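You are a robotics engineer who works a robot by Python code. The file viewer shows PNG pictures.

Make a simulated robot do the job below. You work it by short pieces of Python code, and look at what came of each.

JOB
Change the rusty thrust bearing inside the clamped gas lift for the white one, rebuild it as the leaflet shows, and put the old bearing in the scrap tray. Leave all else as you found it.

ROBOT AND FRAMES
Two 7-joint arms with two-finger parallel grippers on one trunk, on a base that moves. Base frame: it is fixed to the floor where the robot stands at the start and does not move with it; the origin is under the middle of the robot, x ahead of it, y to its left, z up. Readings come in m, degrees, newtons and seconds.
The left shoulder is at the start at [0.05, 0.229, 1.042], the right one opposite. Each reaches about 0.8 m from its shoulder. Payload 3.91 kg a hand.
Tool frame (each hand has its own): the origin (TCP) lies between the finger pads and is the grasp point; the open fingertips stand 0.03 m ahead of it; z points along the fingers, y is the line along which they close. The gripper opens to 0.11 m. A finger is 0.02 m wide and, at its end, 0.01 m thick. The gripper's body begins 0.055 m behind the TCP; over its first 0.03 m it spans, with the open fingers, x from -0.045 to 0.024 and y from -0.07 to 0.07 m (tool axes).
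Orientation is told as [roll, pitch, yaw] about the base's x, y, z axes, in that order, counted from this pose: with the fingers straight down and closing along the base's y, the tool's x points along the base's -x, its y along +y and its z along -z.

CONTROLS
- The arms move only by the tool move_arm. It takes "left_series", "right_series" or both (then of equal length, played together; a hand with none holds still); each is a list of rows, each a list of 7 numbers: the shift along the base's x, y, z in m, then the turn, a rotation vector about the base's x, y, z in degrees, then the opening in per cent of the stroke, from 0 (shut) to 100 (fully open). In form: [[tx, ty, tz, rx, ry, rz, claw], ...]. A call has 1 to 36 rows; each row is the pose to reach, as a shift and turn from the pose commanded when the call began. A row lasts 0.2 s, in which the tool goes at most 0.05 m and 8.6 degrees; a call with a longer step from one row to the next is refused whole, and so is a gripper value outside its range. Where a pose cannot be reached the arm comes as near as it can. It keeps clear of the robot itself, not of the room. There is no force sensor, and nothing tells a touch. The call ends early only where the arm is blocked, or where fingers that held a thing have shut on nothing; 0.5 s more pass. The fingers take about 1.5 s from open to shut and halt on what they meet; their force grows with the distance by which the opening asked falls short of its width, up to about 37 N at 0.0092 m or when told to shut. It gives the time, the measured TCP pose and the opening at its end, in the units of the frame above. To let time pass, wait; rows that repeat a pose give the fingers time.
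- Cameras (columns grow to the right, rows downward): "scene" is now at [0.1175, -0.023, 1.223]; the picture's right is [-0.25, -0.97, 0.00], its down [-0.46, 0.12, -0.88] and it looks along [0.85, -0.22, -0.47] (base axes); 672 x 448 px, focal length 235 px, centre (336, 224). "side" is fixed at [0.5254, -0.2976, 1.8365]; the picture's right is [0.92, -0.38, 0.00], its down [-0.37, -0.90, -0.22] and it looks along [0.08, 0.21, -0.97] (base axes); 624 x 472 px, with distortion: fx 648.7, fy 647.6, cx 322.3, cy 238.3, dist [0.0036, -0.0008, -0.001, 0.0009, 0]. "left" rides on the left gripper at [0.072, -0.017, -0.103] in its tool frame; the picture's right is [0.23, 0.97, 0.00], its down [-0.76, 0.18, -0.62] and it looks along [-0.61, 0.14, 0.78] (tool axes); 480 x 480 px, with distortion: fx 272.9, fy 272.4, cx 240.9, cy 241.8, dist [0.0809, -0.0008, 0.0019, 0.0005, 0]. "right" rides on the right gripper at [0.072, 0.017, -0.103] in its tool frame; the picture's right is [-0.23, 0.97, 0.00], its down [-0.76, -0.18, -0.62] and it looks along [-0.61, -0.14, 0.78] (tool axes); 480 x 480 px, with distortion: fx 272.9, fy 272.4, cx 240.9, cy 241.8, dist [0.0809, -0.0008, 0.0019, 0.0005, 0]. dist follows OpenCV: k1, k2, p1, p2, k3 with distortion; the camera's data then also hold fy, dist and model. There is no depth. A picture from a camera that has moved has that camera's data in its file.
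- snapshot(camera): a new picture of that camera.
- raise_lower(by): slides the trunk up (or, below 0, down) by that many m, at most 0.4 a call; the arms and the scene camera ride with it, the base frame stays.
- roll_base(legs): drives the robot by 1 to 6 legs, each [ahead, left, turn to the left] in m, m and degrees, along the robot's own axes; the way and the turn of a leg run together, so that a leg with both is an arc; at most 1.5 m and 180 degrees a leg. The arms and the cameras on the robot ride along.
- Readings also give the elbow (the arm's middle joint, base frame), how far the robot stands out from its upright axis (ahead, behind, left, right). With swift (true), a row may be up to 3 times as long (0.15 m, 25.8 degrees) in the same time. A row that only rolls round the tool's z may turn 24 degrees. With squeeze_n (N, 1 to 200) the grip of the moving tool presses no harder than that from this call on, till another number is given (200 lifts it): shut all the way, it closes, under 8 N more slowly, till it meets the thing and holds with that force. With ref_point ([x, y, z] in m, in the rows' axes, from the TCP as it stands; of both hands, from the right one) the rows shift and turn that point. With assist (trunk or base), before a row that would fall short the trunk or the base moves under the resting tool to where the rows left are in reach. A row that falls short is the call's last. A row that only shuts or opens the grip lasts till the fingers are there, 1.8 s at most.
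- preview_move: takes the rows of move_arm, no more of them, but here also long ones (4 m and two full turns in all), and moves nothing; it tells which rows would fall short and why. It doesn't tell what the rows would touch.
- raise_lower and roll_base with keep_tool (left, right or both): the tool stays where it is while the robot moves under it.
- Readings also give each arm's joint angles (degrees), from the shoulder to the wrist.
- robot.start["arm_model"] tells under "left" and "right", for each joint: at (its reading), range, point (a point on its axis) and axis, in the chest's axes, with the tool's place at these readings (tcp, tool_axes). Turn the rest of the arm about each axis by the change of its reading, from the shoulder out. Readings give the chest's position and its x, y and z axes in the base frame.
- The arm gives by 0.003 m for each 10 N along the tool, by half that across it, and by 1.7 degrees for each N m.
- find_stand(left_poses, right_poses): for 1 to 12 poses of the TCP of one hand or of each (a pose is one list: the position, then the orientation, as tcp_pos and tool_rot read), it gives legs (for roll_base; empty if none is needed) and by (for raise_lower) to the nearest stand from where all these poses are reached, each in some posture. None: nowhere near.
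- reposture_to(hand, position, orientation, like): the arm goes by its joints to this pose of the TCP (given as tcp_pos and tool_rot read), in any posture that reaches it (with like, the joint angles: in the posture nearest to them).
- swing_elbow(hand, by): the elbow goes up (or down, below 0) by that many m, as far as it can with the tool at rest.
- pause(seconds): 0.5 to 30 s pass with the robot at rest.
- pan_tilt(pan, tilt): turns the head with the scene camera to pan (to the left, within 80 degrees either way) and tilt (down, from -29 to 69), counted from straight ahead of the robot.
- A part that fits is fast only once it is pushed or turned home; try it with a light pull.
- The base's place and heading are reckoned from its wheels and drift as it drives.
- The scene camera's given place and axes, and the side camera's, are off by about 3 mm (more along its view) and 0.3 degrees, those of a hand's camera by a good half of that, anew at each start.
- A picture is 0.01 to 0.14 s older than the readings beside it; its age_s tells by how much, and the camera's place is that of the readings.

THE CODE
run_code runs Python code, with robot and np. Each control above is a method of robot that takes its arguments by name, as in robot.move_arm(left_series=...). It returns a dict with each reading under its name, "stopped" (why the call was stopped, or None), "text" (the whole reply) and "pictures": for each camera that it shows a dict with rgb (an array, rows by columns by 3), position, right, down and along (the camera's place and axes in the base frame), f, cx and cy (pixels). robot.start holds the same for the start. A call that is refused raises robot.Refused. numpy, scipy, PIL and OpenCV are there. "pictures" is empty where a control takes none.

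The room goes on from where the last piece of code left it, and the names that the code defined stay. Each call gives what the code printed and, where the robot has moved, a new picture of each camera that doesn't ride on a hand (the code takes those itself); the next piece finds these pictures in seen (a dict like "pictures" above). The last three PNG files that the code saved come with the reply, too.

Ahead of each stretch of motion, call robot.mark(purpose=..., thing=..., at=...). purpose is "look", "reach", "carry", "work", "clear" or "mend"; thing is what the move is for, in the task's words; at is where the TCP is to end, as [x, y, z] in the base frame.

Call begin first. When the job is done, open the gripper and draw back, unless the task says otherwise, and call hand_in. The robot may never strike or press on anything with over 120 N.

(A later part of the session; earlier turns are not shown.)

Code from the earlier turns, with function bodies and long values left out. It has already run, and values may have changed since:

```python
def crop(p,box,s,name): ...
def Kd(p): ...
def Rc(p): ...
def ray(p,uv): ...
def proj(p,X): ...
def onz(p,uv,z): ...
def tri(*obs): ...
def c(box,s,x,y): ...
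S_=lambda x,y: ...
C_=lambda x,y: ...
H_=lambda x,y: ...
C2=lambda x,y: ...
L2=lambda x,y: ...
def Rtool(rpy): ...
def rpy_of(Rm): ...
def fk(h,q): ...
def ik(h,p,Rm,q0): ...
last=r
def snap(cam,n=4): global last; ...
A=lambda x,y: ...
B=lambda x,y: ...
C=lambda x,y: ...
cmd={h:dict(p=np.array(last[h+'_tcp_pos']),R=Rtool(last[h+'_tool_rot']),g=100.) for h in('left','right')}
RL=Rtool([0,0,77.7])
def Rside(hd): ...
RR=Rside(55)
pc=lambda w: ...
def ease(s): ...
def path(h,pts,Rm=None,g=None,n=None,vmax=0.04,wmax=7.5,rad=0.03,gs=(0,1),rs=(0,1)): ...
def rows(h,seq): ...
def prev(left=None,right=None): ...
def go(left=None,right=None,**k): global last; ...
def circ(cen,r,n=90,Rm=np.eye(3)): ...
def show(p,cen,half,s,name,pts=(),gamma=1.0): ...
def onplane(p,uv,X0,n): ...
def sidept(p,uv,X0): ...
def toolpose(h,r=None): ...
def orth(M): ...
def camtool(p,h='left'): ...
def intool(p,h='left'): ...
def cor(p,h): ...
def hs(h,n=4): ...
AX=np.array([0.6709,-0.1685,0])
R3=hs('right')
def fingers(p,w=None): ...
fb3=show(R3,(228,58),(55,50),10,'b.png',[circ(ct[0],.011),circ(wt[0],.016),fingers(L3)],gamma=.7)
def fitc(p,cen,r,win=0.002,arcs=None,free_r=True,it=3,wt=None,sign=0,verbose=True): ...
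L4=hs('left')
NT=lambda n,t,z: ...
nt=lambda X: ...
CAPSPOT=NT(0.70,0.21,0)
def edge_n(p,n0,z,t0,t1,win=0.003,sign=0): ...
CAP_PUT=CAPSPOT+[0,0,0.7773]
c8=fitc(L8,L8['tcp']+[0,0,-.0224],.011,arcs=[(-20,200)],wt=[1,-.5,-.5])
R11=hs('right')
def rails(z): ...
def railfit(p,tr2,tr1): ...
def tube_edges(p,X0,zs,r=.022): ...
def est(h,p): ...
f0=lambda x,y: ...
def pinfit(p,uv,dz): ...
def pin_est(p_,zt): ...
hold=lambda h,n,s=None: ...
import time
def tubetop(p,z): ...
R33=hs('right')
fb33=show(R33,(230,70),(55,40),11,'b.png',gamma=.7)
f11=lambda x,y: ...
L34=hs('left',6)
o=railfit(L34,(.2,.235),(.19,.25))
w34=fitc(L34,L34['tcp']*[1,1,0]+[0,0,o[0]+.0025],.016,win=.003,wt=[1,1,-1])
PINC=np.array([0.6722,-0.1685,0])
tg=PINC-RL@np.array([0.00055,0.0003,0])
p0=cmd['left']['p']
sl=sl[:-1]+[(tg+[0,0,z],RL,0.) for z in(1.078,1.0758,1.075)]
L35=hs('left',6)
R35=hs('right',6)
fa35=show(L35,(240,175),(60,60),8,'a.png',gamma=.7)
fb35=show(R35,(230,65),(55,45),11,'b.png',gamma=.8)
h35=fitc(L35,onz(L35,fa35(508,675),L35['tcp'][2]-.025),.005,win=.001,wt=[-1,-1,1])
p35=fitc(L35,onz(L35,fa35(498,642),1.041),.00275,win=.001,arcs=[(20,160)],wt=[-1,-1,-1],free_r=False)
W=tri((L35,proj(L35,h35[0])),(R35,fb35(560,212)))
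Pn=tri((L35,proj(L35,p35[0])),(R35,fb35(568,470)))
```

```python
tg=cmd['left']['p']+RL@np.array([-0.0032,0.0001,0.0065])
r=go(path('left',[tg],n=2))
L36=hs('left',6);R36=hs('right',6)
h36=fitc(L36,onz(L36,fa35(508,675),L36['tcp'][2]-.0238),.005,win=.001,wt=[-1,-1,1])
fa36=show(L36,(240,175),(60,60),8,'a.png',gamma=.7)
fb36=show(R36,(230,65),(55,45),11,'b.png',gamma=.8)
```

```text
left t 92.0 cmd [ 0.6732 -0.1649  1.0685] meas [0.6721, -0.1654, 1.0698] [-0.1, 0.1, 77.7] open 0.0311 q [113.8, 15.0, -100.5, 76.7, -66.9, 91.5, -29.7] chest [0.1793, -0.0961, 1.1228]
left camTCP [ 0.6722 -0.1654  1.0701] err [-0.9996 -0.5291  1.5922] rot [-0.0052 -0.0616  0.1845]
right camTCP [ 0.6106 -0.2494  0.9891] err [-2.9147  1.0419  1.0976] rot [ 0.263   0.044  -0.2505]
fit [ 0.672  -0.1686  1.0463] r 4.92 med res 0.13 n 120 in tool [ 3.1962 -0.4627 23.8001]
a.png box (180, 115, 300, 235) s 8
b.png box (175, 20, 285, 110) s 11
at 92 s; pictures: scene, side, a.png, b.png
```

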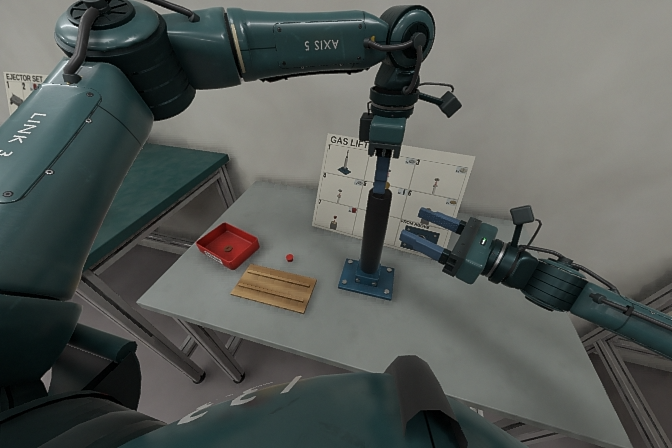

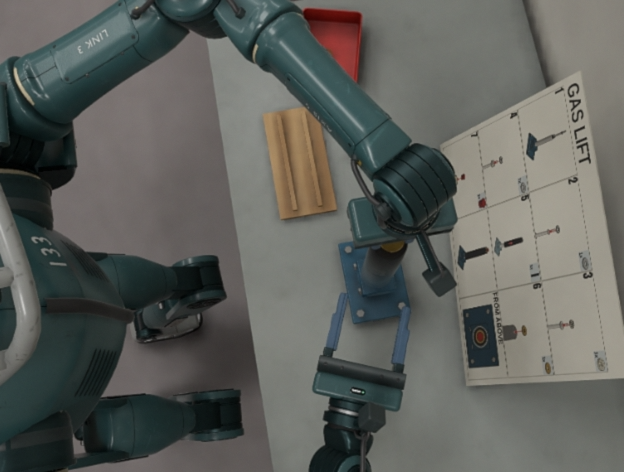

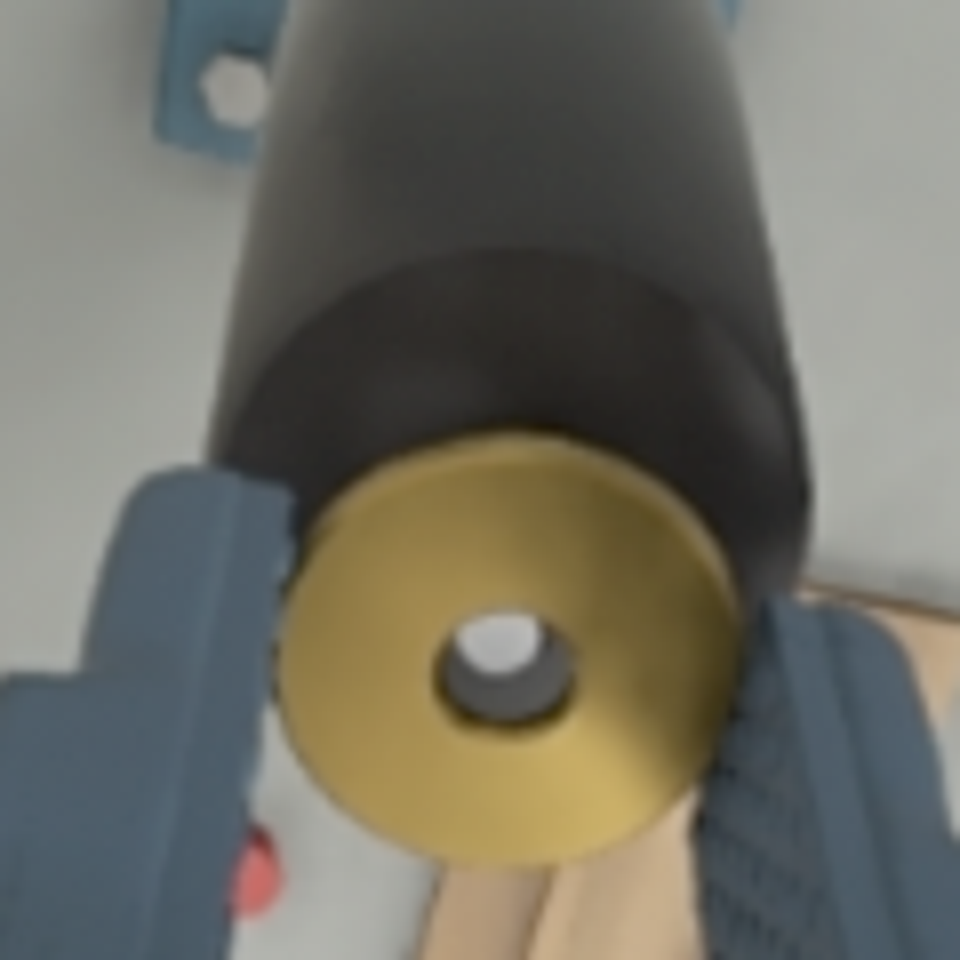

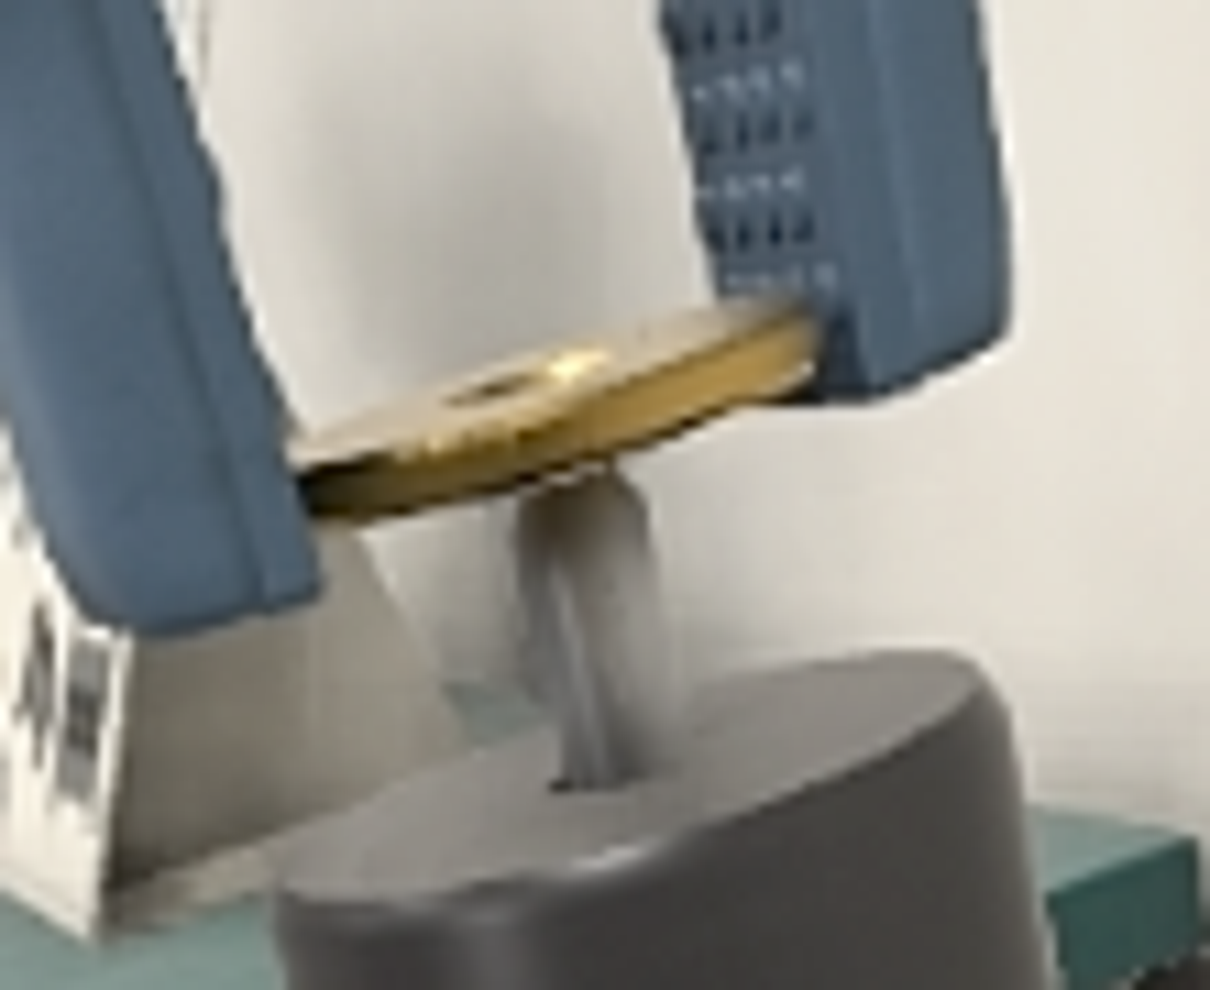

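```python
tg=cmd['left']['p']+RL@np.array([0.0001,-0.0004,0]);tg[2]=0
seq=[(tg+[0,0,z],RL,0.) for z in(1.0665,1.0635,1.060,1.0575,1.0565)]
r=go(seq)
L37=hs('left',6);R37=hs('right',6)
show(L37,(240,185),(60,60),6,'a.png',gamma=.7)
show(R37,(230,70),(55,40),8,'b.png',gamma=.8)
```

```text
left t 93.3 cmd [ 0.6736 -0.1651  1.0565] meas [0.6727, -0.1639, 1.0553] [-0.1, 0.2, 77.6] open 0.0311 q [112.6, 15.3, -100.9, 77.5, -67.7, 90.2, -29.6] chest [0.1789, -0.0949, 1.1223]
left camTCP [ 0.673  -0.1648  1.0574] err [-0.576   0.2187  0.9245] rot [-0.1363  0.004   0.0983]
right camTCP [ 0.6101 -0.2495  0.9893] err [-3.4025  0.8687  1.3407] rot [ 0.2803  0.0256 -0.2439]
a.png box (180, 125, 300, 245) s 6
b.png box (175, 30, 285, 110) s 8
at 93 s; pictures: scene, side, a.png, b.png
```

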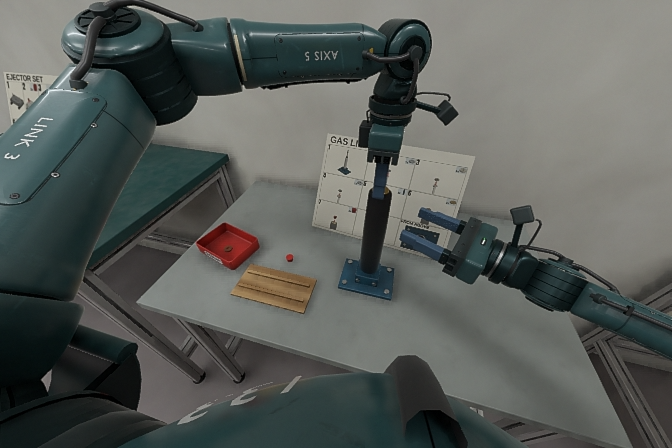

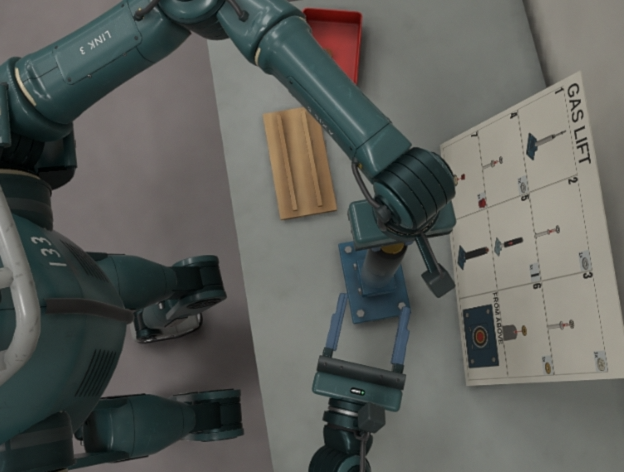

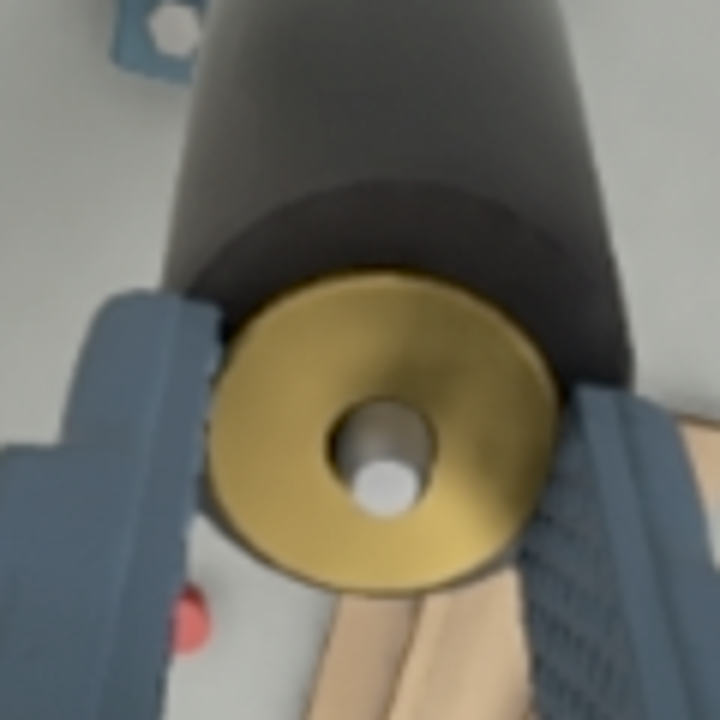

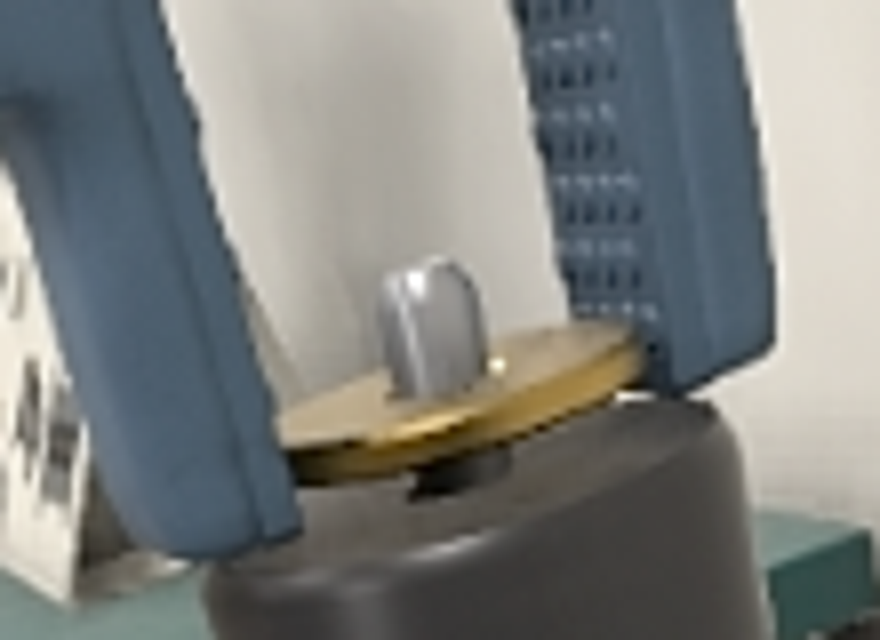

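```python
p0=cmd['left']['p']
robot.mark(purpose='clear',thing='brass washer of the gas lift',at=list(p0))
r=go([(p0,RL,pc(.044))])
R38=hs('right',6)
robot.mark(purpose='reach',thing='red cap of the gas lift',at=list(CAP_PUT))
sl=path('left',[p0+[0,0,.06],NT(0.697,0.17,1.10),CAPSPOT+[0,0,0.93],CAPSPOT+[0,0,0.789]],g=pc(.034),rad=0.06,gs=(.3,.7))
r=go(sl)
L39=hs('left',6);R39=hs('right',6);est('left',L39)
c39=fitc(L39,c8[0]*[1,1,0]+[0,0,.7558],.011,win=.003,arcs=[(-20,200)],wt=[1,-.5,-.5])
show(L39,(240,185),(60,60),6,'a.png',[circ(c39[0],c39[1],40)],gamma=.7)
fb39=show(R39,(230,70),(55,40),8,'b.png',gamma=.8)
```

```text
left t 93.9 cmd [ 0.6736 -0.1651  1.0565] meas [0.674, -0.1628, 1.0572] [-0.1, 0.2, 77.6] open 0.0442 q [112.6, 15.4, -100.9, 77.4, -67.7, 90.2, -29.7] chest [0.1792, -0.0947, 1.1223]
right camTCP [ 0.6103 -0.2495  0.9892] err [-3.2222  0.9476  1.2003] rot [ 0.2648  0.0443 -0.2462]
left t 98.0 cmd [0.7289 0.0535 0.789 ] meas [0.7265, 0.0537, 0.7888] [0.0, 0.0, 77.6] open 0.0333 q [88.9, 43.2, -115.2, 84.9, -88.4, 64.1, -48.3] chest [0.1792, -0.0947, 1.1224]
left camTCP [0.7275 0.0533 0.7911] err [-1.3121 -0.1652  2.1032] rot [ 0.0808 -0.064   0.0693]
right camTCP [ 0.6102 -0.2499  0.9893] err [-3.3133  0.5341  1.2883] rot [ 0.2592  0.0478 -0.2543]
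  read [-2.3595  0.1856 -0.2   ] [ 0.   0.  -0.1]
  cam [-1.3121 -0.1652  2.1032] [ 0.0808 -0.064   0.0693]
  fk [-0.7948  0.1864 -0.3355] [ 0.0071  0.0275 -0.044 ]
fit [0.7293 0.0544 0.7558] r 10.82 med res 0.05 n 75 in tool [-1.3192 -1.4878 35.3066]
a.png box (180, 125, 300, 245) s 6
b.png box (175, 30, 285, 110) s 8
at 98 s; pictures: scene, side, a.png, b.png
```

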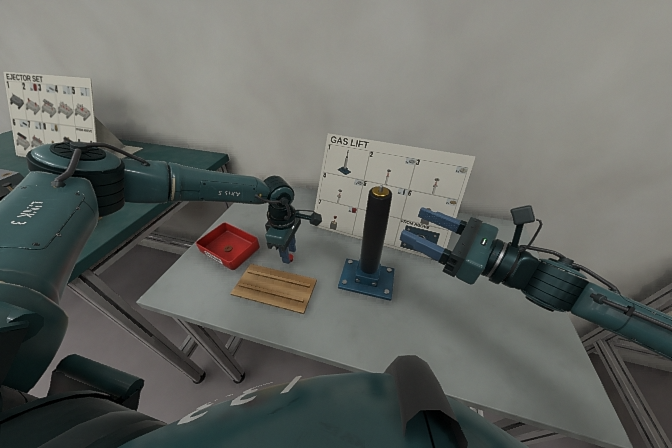

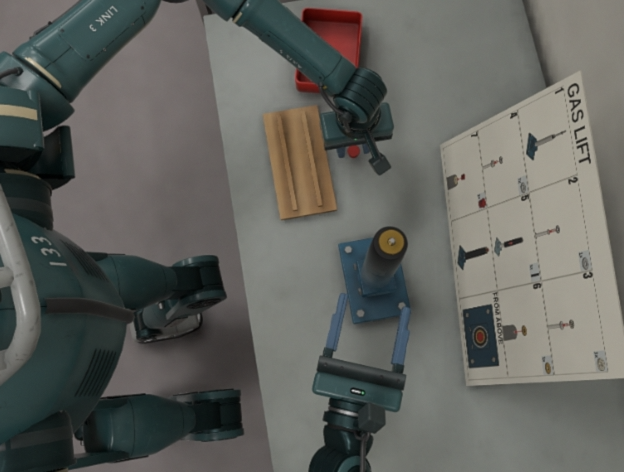

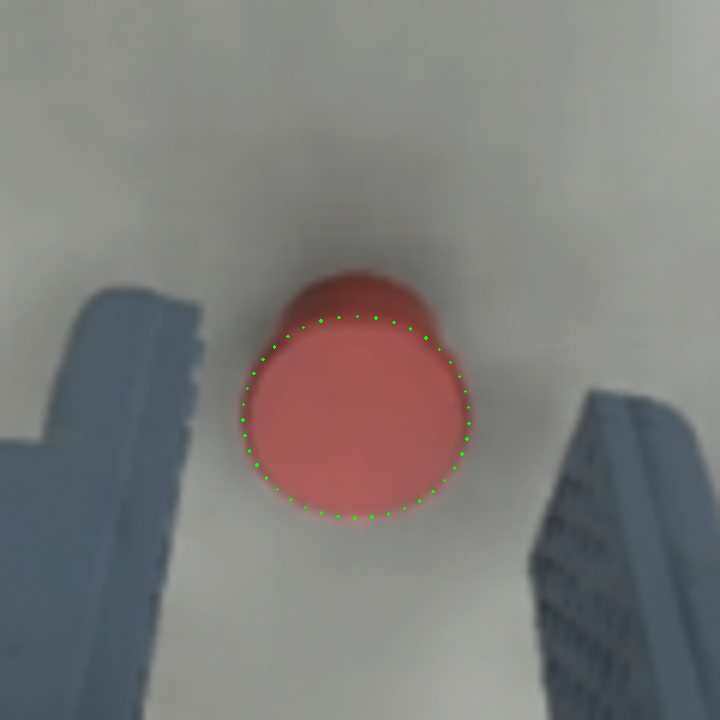

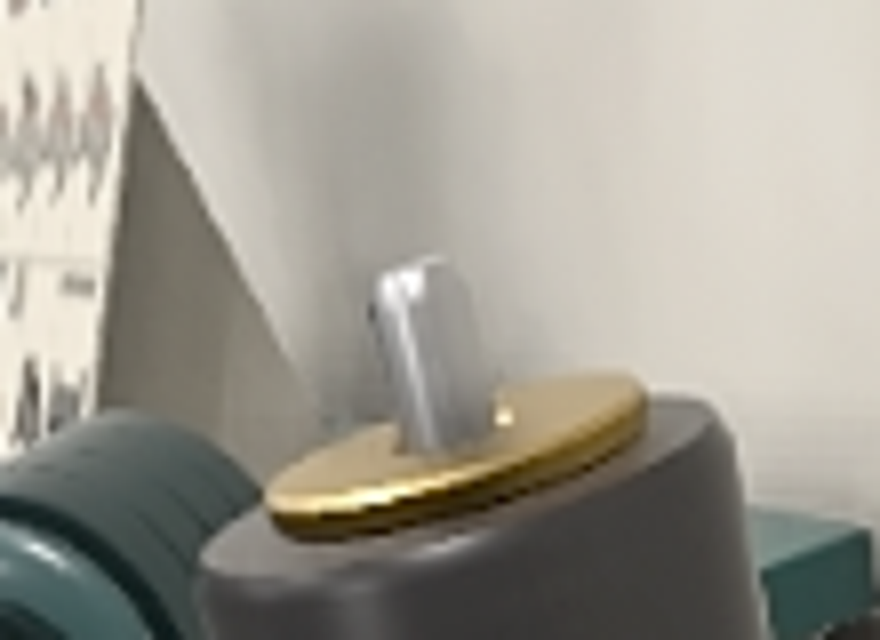

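```python
tg=cmd['left']['p']+RL@np.array([-0.0005,-0.0013,0.012])
r=go(path('left',[tg],g=pc(.029),n=3)+[(tg,RL,0.)],squeeze_n=200)
L40=hs('left',6)
c40=fitc(L40,L40['tcp']+[0,0,-.0224],.011,arcs=[(30,150)],wt=[1,-.5,-.5],free_r=False)
off=L40['R'].T@(c40[0]-L40['tcp'])
if 0.018<last['left_opening']<0.023 and np.abs(off[:2]).max()<0.003:
    tg=np.array([0.6726,-0.1681,0])-RL@np.array([off[0]-.0002,0,0])
    robot.mark(purpose='carry',thing='red cap of the gas lift',at=list(tg+[0,0,1.067]))
    p0=cmd['left']['p']
    sl=path('left',[p0+[0,0,.16],NT(0.697,0.16,1.122),tg+[0,0,1.122],tg+[0,0,1.086]],rad=0.07)
    sl=sl[:-1]+[(tg+[0,0,z],RL,0.) for z in(1.085,1.0828,1.082)]
    r=go(sl)
    L41=hs('left',6);R41=hs('right',6);est('left',L41)
    c41=fitc(L41,L41['tcp']+[0,0,-.0224],.011,arcs=[(30,150)],wt=[1,-.5,-.5],free_r=False)
    fa41=show(L41,(240,175),(60,60),8,'a.png',[circ(c41[0],.011,40)],gamma=.7)
    fb41=show(R41,(225,55),(55,50),10,'b.png',gamma=.8)
```

```text
left t 99.4 cmd [0.7302 0.0537 0.777 ] meas [0.729, 0.0531, 0.7774] [0.0, 0.0, 77.6] open 0.0203 q [87.3, 42.4, -115.3, 83.1, -88.6, 62.9, -49.0] chest [0.1792, -0.0947, 1.1224]
left camTCP [0.7302 0.0524 0.7773] err [-0.0162 -1.33    0.2936] rot [-0.0054  0.0327 -0.0445]
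fit [0.7304 0.0526 0.7549] r 11.00 med res 0.08 n 38 in tool [-0.287  -0.1622 22.3999]
left t 103.7 cmd [ 0.6725 -0.1686  1.082 ] meas [0.673, -0.1688, 1.0825] [0.0, 0.0, 77.6] open 0.0204 q [115.2, 13.6, -100.7, 74.5, -65.2, 92.5, -30.7] chest [0.1792, -0.0947, 1.1219]
left camTCP [ 0.6718 -0.1684  1.0818] err [-0.7332  0.1697 -0.165 ] rot [ 0.1053 -0.0555  0.0453]
right camTCP [ 0.6102 -0.2499  0.9894] err [-3.3114  0.5343  1.3897] rot [ 0.2576  0.0426 -0.2515]
  read [ 0.5038 -0.2241  0.5   ] [ 0.   0.  -0.1]
  cam [-0.7332  0.1697 -0.165 ] [ 0.1053 -0.0555  0.0453]
  fk [-0.214   0.1352 -1.826 ] [-0.0268  0.1101 -0.0693]
fit [ 0.6719 -0.1682  1.0594] r 11.00 med res 0.13 n 38 in tool [-0.2318 -0.0889 22.4006]
a.png box (180, 115, 300, 235) s 8
b.png box (170, 5, 280, 105) s 10
at 104 s; pictures: scene, side, a.png, b.png
```

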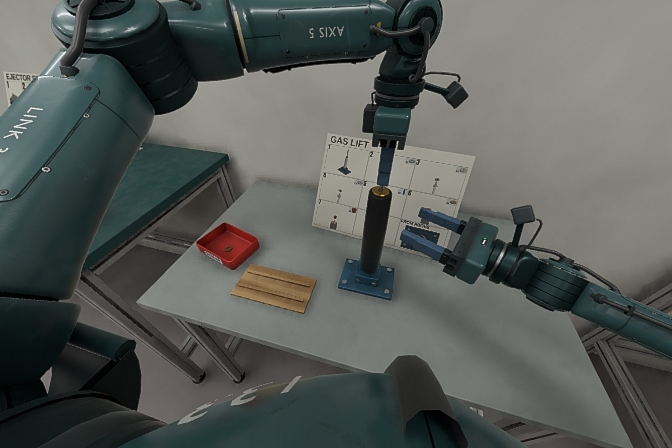

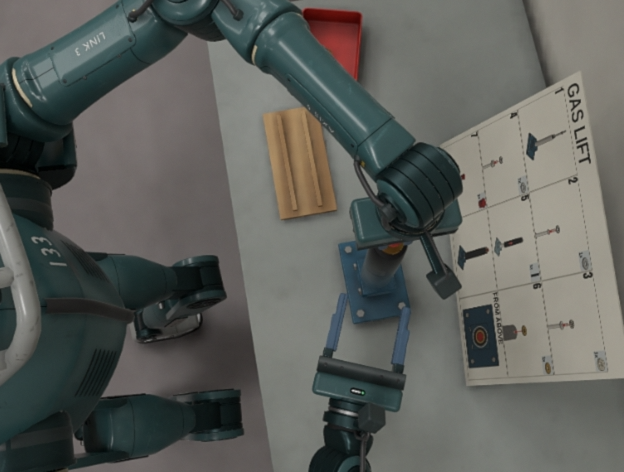

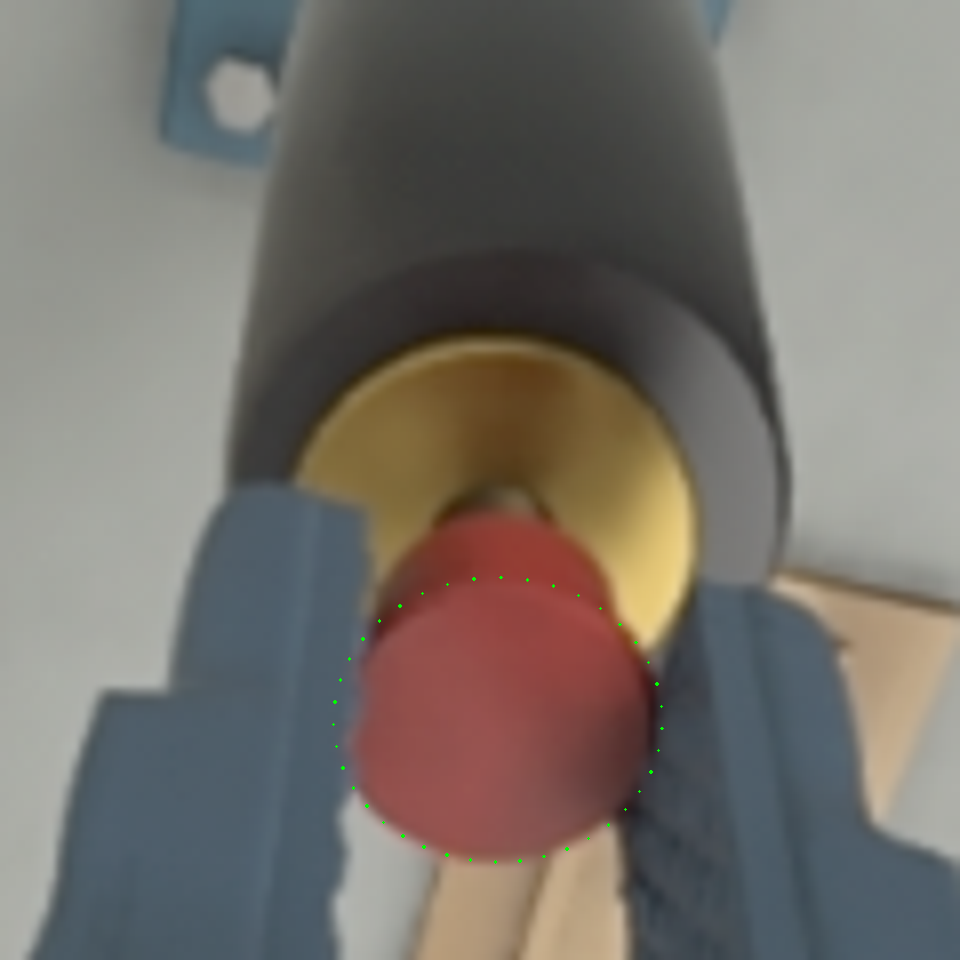

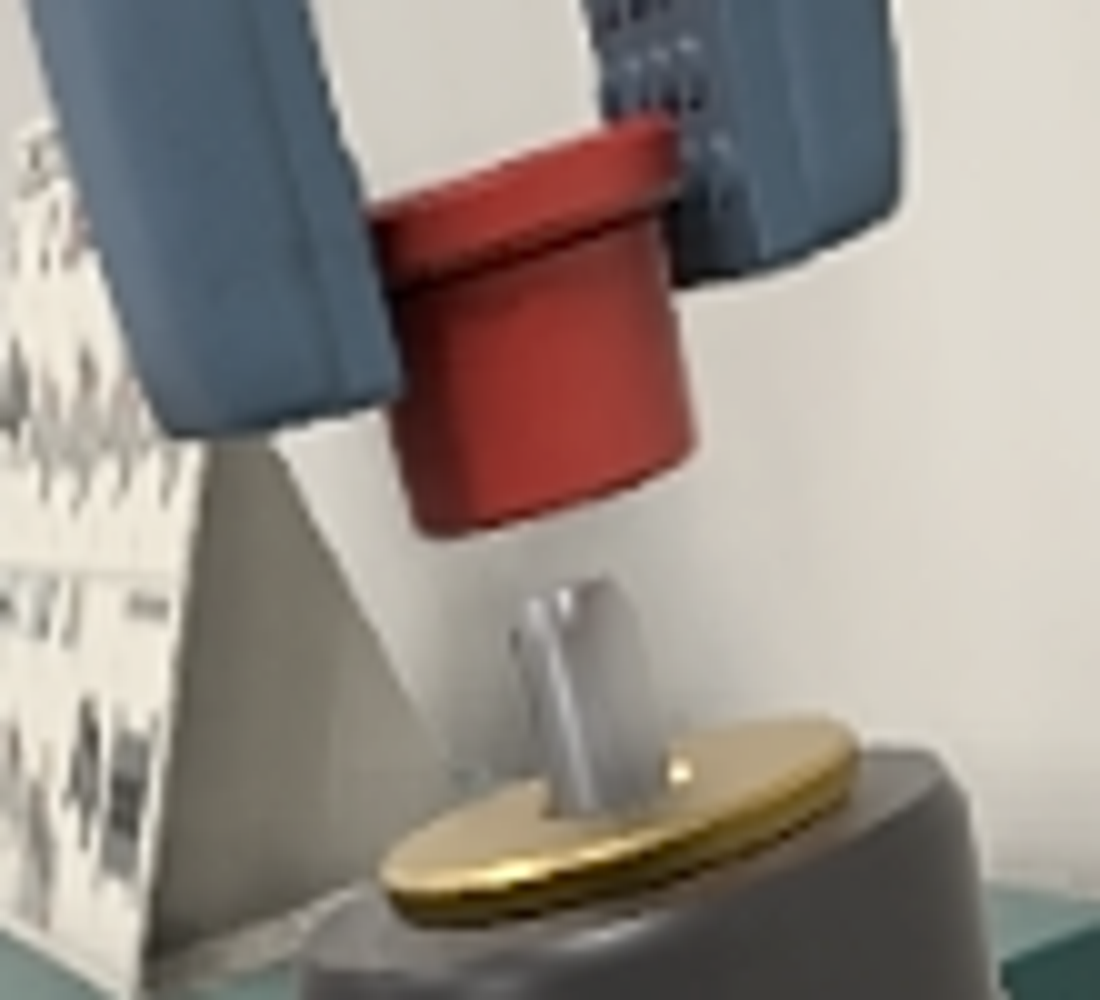

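```python
for n,q in dict(capL=(417,532),capR=(698,447),tipL=(526,598),tipR=(608,577),topL=(366,212),topR=(675,108),wL=(380,878),wR=(856,735),pbL=(549,810),pbR=(672,775)).items(): print(n,sidept(R41,fb41(*q),AX))
zc=L41['tcp'][2]-.037
cb=fitc(L41,L41['tcp']*[1,1,0]+[0,0,zc],.009,arcs=[(205,340)],wt=[1,-1.5,0],free_r=False)
ww=fitc(L41,L41['tcp']*[1,1,0]+[0,0,zc-.0165],.016,arcs=[(200,390)],wt=[1,.5,-1])
tt=fitc(L41,L41['tcp']*[1,1,0]+[0,0,zc-.019],.0215,arcs=[(200,290)],wt=[-1,-1,-1],free_r=False)
tt=fitc(L37,L37['tcp']+L37['R']@[.003,0,.0305],.0215,arcs=[(200,290)],wt=[-1,-1,-1],free_r=False)
pp=fitc(L37,L37['tcp']+L37['R']@[.003,0,.016],.0028,win=.0015,wt=[1,1,1])
```

```text
capL [  -7.8 1045.9]
capR [   9.7 1045.8]
tipL [  -2.3 1041.3]
tipR [   2.9 1041.1]
topL [  -6.3 1060.2]
topR [  11.9 1060.4]
wL [ -15.6 1029.3]
wR [  16.2 1029.5]
pbL [  -3.9 1030.3]
pbR [   4.3 1030.3]
fit [ 0.672  -0.1674  1.0448] r 9.00 med res 0.03 n 44 in tool [-0.961  -0.0271 37.002 ]
fit [ 0.6724 -0.1667  1.0283] r 15.79 med res 0.04 n 64 in tool [-1.708  -0.2208 53.5037]
fit [ 0.6716 -0.1665  1.0258] r 21.50 med res 0.12 n 29 in tool [-1.6634  0.6181 56.0031]
fit [ 0.6714 -0.1678  1.0269] r 21.50 med res 0.04 n 28 in tool [ 3.1077  0.8999 30.4999]
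fit [ 0.6722 -0.1682  1.0414] r 2.69 med res 0.05 n 120 in tool [ 3.4356  0.0342 16.001 ]
at 104 s; pictures: none, as the robot has not moved
```

```python
tg=cmd['left']['p']+RL@np.array([-0.0006,0.0001,0]);tg[2]=0
robot.mark(purpose='work',thing='red cap of the gas lift',at=list(tg+[0,0,1.065]))
r=go([(tg+[0,0,z],RL,0.) for z in(1.080,1.0775,1.075,1.072,1.069,1.067,1.065)])
L42=hs('left',6);R42=hs('right',6);est('left',L42)
fa42=show(L42,(240,175),(60,60),6,'a.png',gamma=.7)
fb42=show(R42,(228,62),(55,50),10,'b.png',gamma=.8)
```

```text
left t 105.3 cmd [ 0.6725 -0.168   1.065 ] meas [0.6722, -0.168, 1.0664] [-0.1, 0.0, 77.6] open 0.0204 q [114.1, 14.2, -101.2, 76.1, -66.2, 91.0, -30.0] chest [0.1789, -0.0947, 1.122]
left camTCP [ 0.6715 -0.1679  1.069 ] err [-0.9977  0.02    3.961 ] rot [-0.0292 -0.0809  0.03  ]
right camTCP [ 0.611  -0.2504  0.9891] err [-2.5387  0.0501  1.0572] rot [ 0.2937  0.0325 -0.288 ]
  read [-0.3264 -0.0317  1.4   ] [-0.0214 -0.0977 -0.1   ]
  cam [-0.9977  0.02    3.961 ] [-0.0292 -0.0809  0.03  ]
  fk [-0.668   0.4806  1.8834] [-0.0564 -0.0163 -0.0472]
a.png box (180, 115, 300, 235) s 6
b.png box (173, 12, 283, 112) s 10
at 105 s; pictures: scene, side, a.png, b.png
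```

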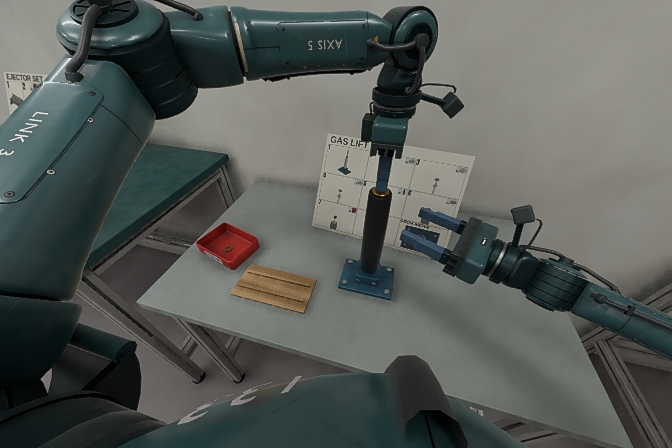

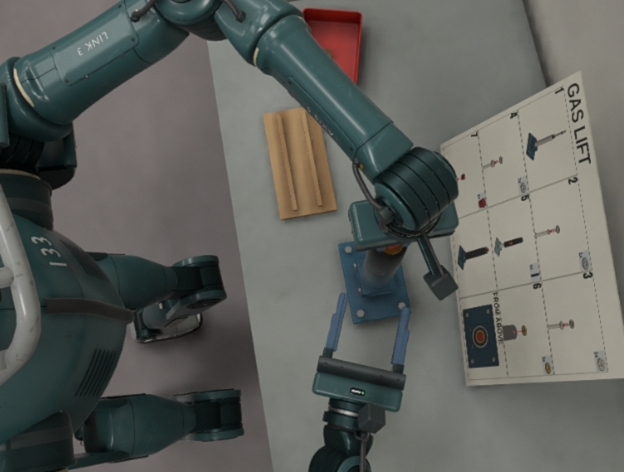

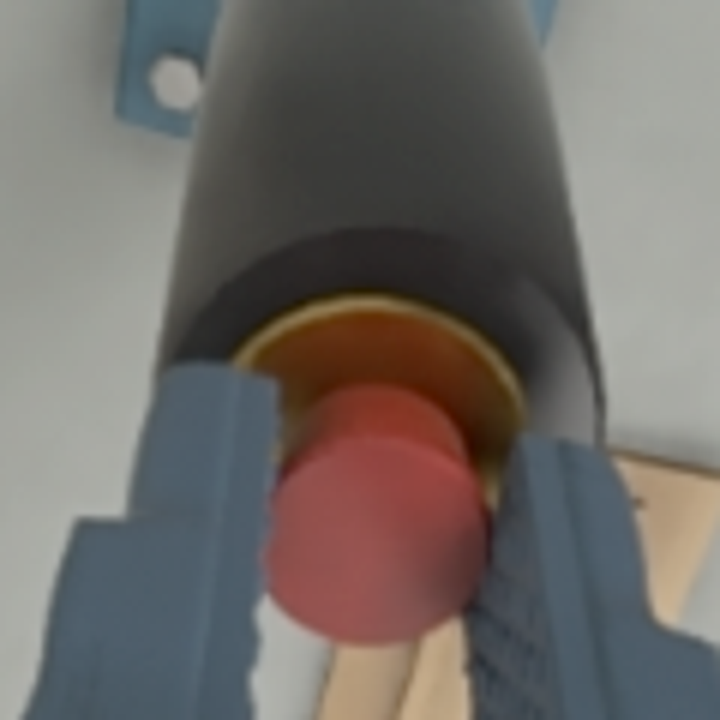

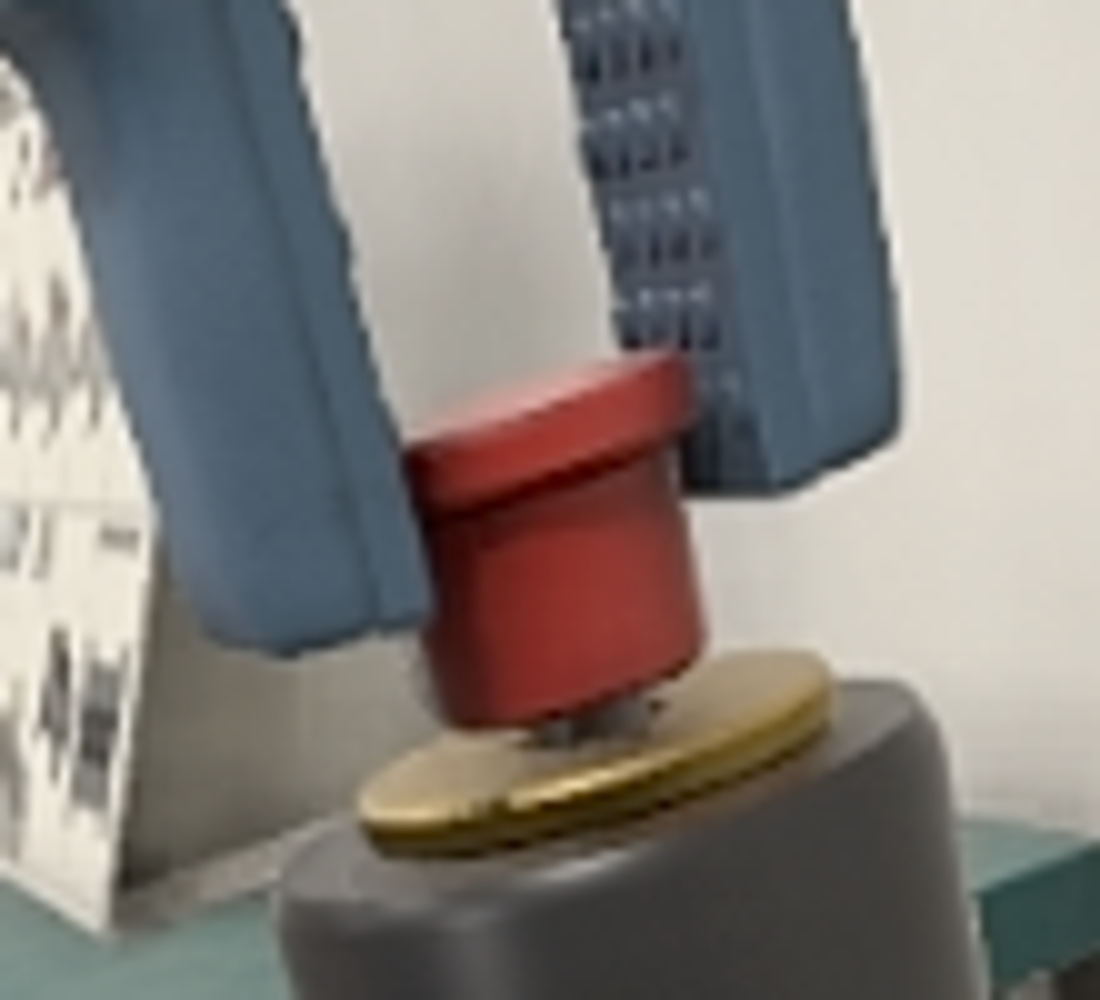

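```python
print('now',[sidept(R42,fb42(*q),AX) for q in[(442,715),(708,640),(358,808),(828,668),(685,350)]])
print('orig',[sidept(R3,fb3(*q),AX) for q in[(413,676),(692,598),(320,752),(812,610),(665,292)]])
r=go([(tg+[0,0,z],RL,0.) for z in(1.063,1.061,1.0598)])
L43=hs('left',6);R43=hs('right',6);est('left',L43)
c43=fitc(L43,L43['tcp']+[0,0,-.0224],.011,arcs=[(30,150)],wt=[1,-.5,-.5],free_r=False)
fb43=show(R43,(228,62),(55,50),10,'b.png',gamma=.8)
```

```text
now [array([  -7.3, 1032.5]), array([  10.2, 1032.3]), array([ -14.1, 1028.9]), array([  17.3, 1029. ]), array([  12. , 1046.5])]
orig [array([  -8.6, 1031.2]), array([   9.2, 1031.1]), array([ -15.4, 1028.7]), array([  16.4, 1028.7]), array([  10.9, 1045.3])]
left t 106.2 cmd [ 0.6725 -0.168   1.0598] meas [0.6723, -0.1675, 1.0671] [-0.3, 0.1, 77.8] open 0.0204 q [114.0, 14.3, -101.2, 76.3, -66.5, 90.7, -29.9] chest [0.1786, -0.0956, 1.1231]
left camTCP [ 0.671  -0.1693  1.0678] err [-1.5665 -1.3726  7.9503] rot [-0.191  -0.2964  0.0751]
right camTCP [ 0.6106 -0.2503  0.9893] err [-2.9774  0.1304  1.2707] rot [ 0.2817 -0.009  -0.2936]
  read [-0.2264  0.4683  7.3   ] [-0.1614 -0.272   0.1003]
  cam [-1.5665 -1.3726  7.9503] [-0.191  -0.2964  0.0751]
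  fk [-0.29   -0.5738  7.4722] [-0.2022 -0.3047 -0.0342]
fit [ 0.6712 -0.1693  1.0454] r 11.00 med res 0.16 n 38 in tool [-0.1618 -0.1373 22.4009]
b.png box (173, 12, 283, 112) s 10
at 106 s; pictures: scene, side, b.png
```

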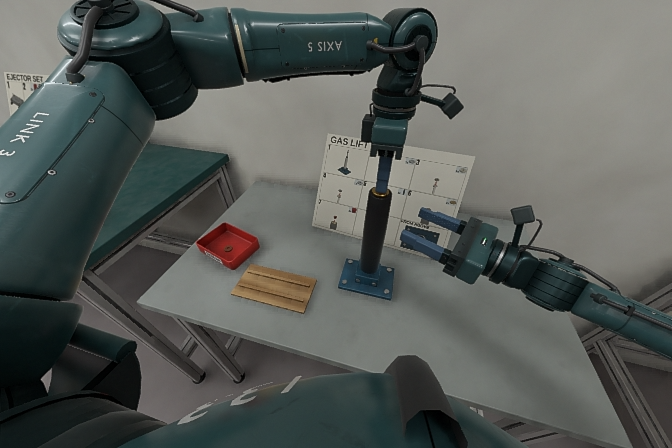

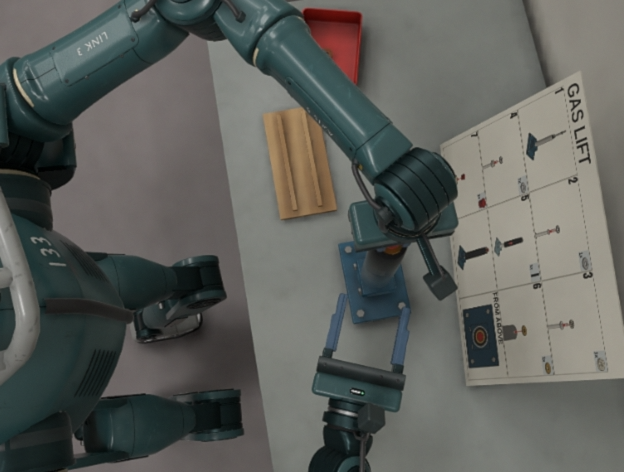

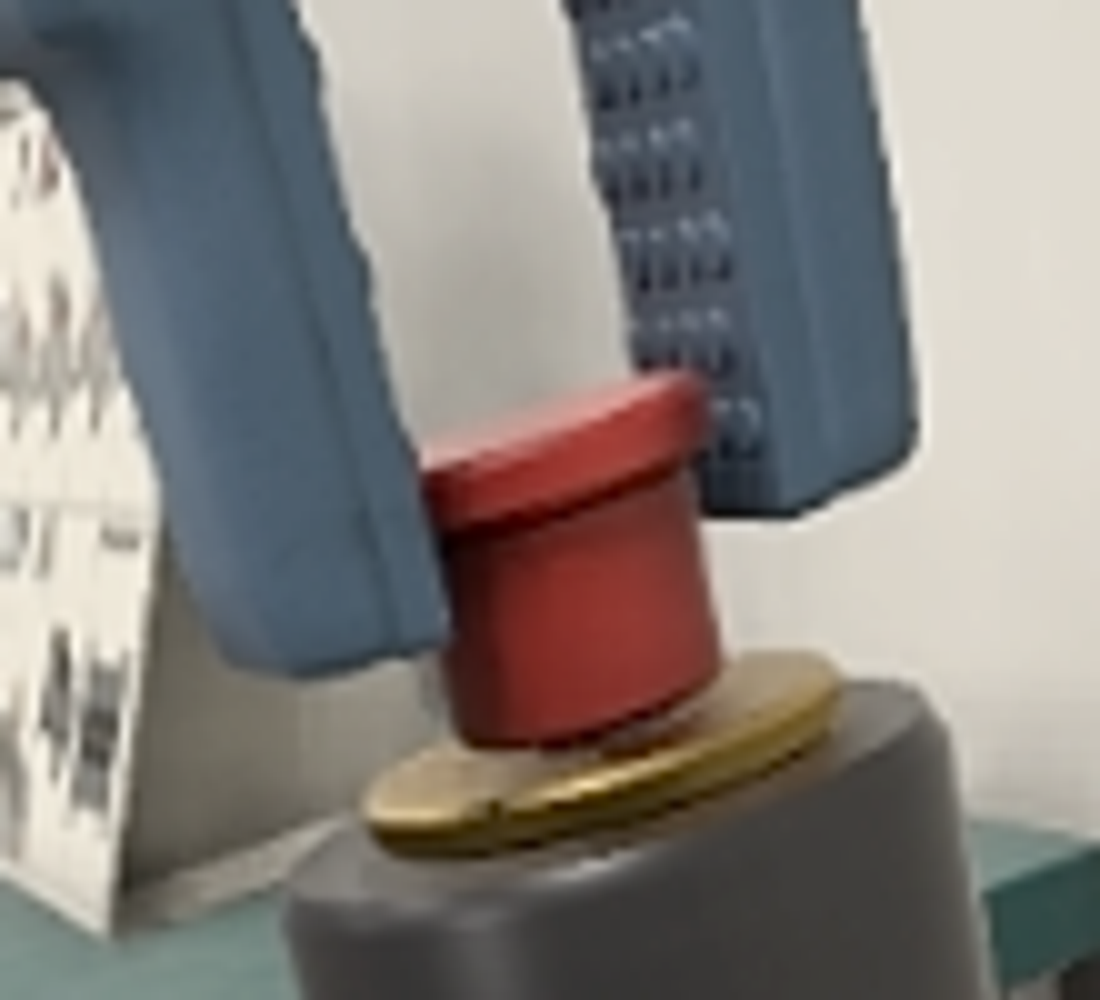

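```python
print('now',[sidept(R43,fb43(*q),AX) for q in[(459,738),(723,662),(364,808),(839,670),(700,368)]])
robot.mark(purpose='work',thing='red cap of the gas lift',at=list(tg+[0,0,1.0688]))
r=go([(tg+[0,0,z],RL,0.) for z in(1.063,1.066,1.068,1.0688)])
time.sleep(0.5)
L44=hs('left',6);R44=hs('right',6);est('left',L44)
fb44=show(R44,(228,62),(55,50),10,'b.png',gamma=.8)
for p_ in (L4,L42,L43,L44):
    a=fitc(p_,p_['tcp']-[0,0,.037],.009,arcs=[(225,320)],wt=[.3,.3,1],free_r=False)
    b=fitc(p_,p_['tcp']-[0,0,.0387],.016,arcs=[(230,340)],wt=[1,.5,-1],free_r=False)
```

```text
now [array([  -7.1, 1031.3]), array([  10.4, 1031.2]), array([ -14.2, 1029. ]), array([  17.5, 1029. ]), array([  12.2, 1045.8])]
left t 107.1 cmd [ 0.6725 -0.168   1.0688] meas [0.6725, -0.1675, 1.0671] [0.1, 0.1, 77.7] open 0.0204 q [114.0, 14.3, -101.1, 76.1, -66.2, 91.0, -30.1] chest [0.1789, -0.0961, 1.1212]
left camTCP [ 0.6732 -0.1685  1.067 ] err [ 0.7057 -0.5816 -1.8372] rot [-0.0306  0.1204 -0.0215]
right camTCP [ 0.6113 -0.2506  0.9889] err [-2.2921 -0.2135  0.8709] rot [ 0.3219  0.0737 -0.2868]
  read [-0.0264  0.4683 -1.7   ] [-0.0764  0.119  -0.0001]
  cam [ 0.7057 -0.5816 -1.8372] [-0.0306  0.1204 -0.0215]
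  fk [-0.582  -0.7    -3.1568] [-0.1428  0.1144 -0.1021]
b.png box (173, 12, 283, 112) s 10
fit [ 0.6712 -0.1676  1.0308] r 9.00 med res 0.06 n 30 in tool [-0.4226  0.128  36.9999]
fit [ 0.6712 -0.1682  1.0291] r 16.00 med res 0.05 n 35 in tool [ 0.0887  0.0218 38.7002]
fit [ 0.6717 -0.1672  1.032 ] r 9.00 med res 0.05 n 30 in tool [-0.7911  0.003  36.9999]
fit [ 0.6722 -0.1679  1.0303] r 16.00 med res 0.03 n 35 in tool [-0.166  -0.6368 38.701 ]
fit [ 0.6713 -0.1687  1.0308] r 9.00 med res 0.05 n 30 in tool [-0.8186  0.0376 36.9987]
fit [ 0.6717 -0.1686  1.0291] r 16.00 med res 0.05 n 35 in tool [-0.9239 -0.3775 38.7009]
fit [ 0.6733 -0.1678  1.03  ] r 9.00 med res 0.06 n 30 in tool [-0.8211  0.044  36.9994]
fit [ 0.6737 -0.1678  1.0283] r 16.00 med res 0.05 n 35 in tool [-0.912  -0.3646 38.6985]
at 107 s; pictures: scene, side, b.png
```

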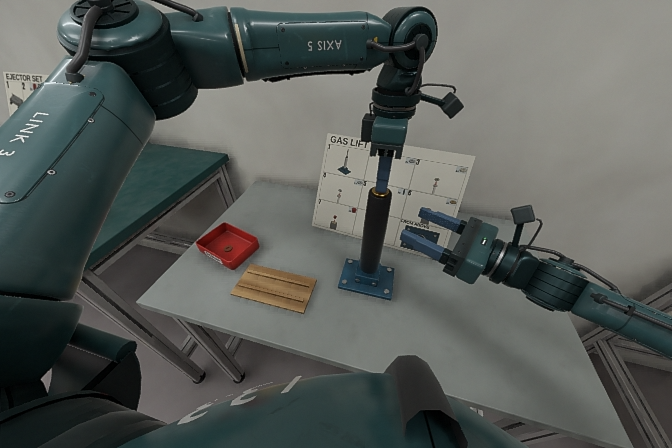

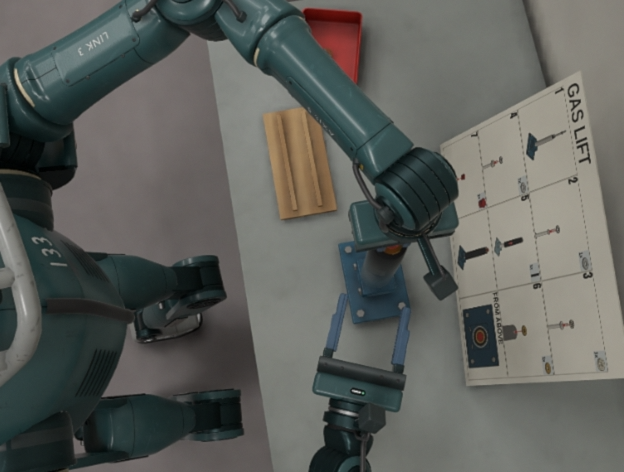

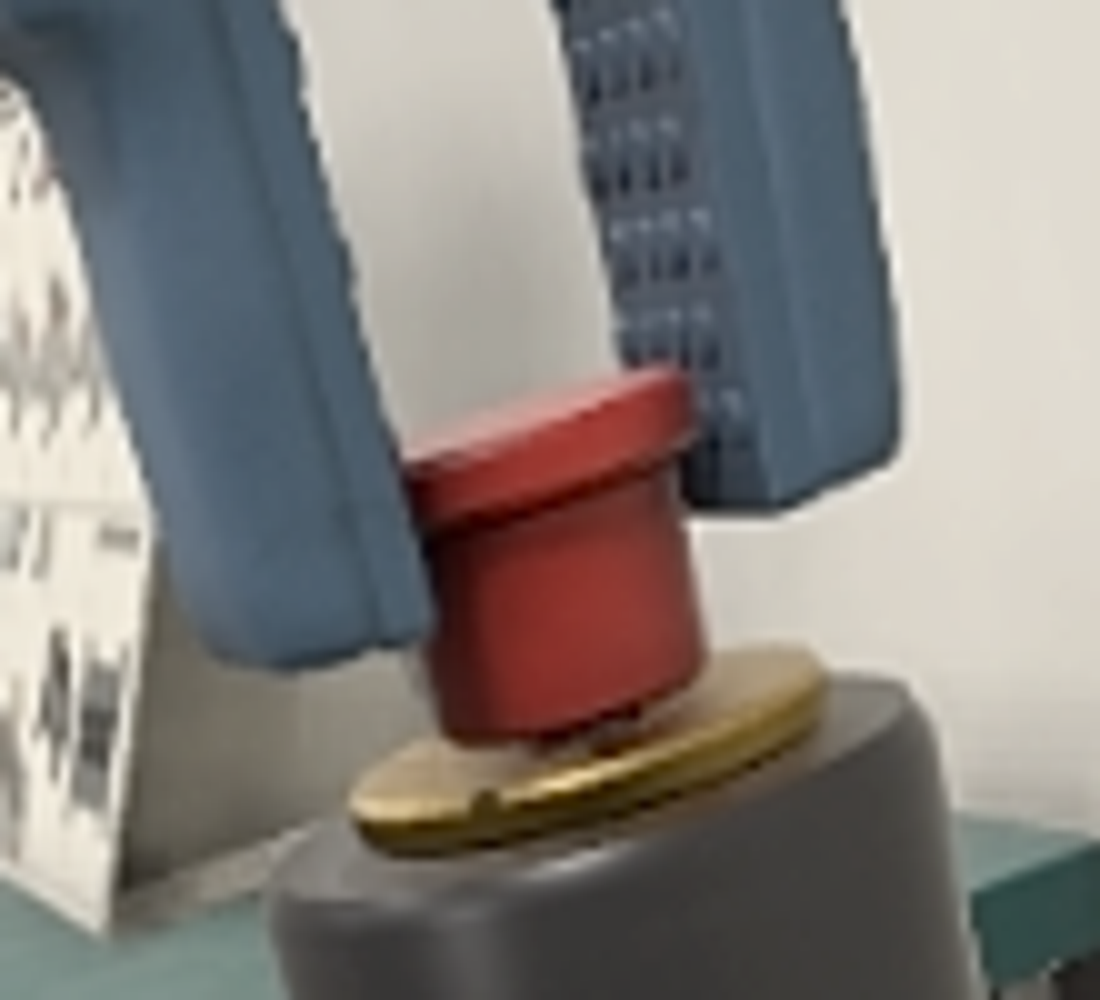

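```python
p0=cmd['left']['p']
endL=NT(0.60,0.10,1.19)
robot.mark(purpose='clear',thing='gas lift',at=list(endL))
r=go([(p0,RL,pc(.045))])
R45=hs('right',6)
sl=path('left',[p0+[0,0,.08],endL],g=pc(.08),rad=0.05,n=9)
sr=path('right',[cmd['right']['p']-RR[:,2]*0.07+[0,0,.02]],g=pc(.085),n=9)
r=go(sl,sr)
R46=hs('right',6);sd46=snap('side',6)
fb45=show(R45,(228,62),(55,50),8,'a.png',gamma=.8)
crop(R46,(0,0,480,300),2,'b.png')
show(snap('scene',6),(320,230),(140,100),4,'c.png')
```

```text
left t 107.9 cmd [ 0.6725 -0.168   1.0688] meas [0.6741, -0.1671, 1.0695] [-0.3, 0.0, 77.6] open 0.0453 q [114.2, 14.4, -101.1, 76.2, -66.5, 91.0, -30.1] chest [0.1788, -0.0958, 1.1214]
right camTCP [ 0.6113 -0.2504  0.9889] err [-2.2442  0.0348  0.9334] rot [ 0.2895  0.0536 -0.3007]
left t 110.2 cmd [ 0.6074 -0.0322  1.19  ] meas [0.6058, -0.0316, 1.1893] [-0.1, 0.2, 77.8] open 0.0795 q [129.2, 36.8, -94.2, 94.6, -56.4, 105.9, -28.1] chest [0.1788, -0.0958, 1.1211]
right t 110.2 cmd [ 0.5734 -0.3078  1.008 ] meas [0.5717, -0.3069, 1.0076] [-144.6, 89.7, 90.2] open 0.0837 q [61.8, 70.5, -81.4, 121.6, 16.5, 18.5, -125.2] chest [0.1788, -0.0958, 1.1211]
right camTCP [ 0.5722 -0.3058  1.008 ] err [-1.1941  1.985   0.0459] rot [ 0.2981  0.0558 -0.3022]
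a.png box (173, 12, 283, 112) s 8
c.png box (180, 130, 460, 330) s 4
at 110 s; pictures: scene, side, a.png, b.png, c.png
```

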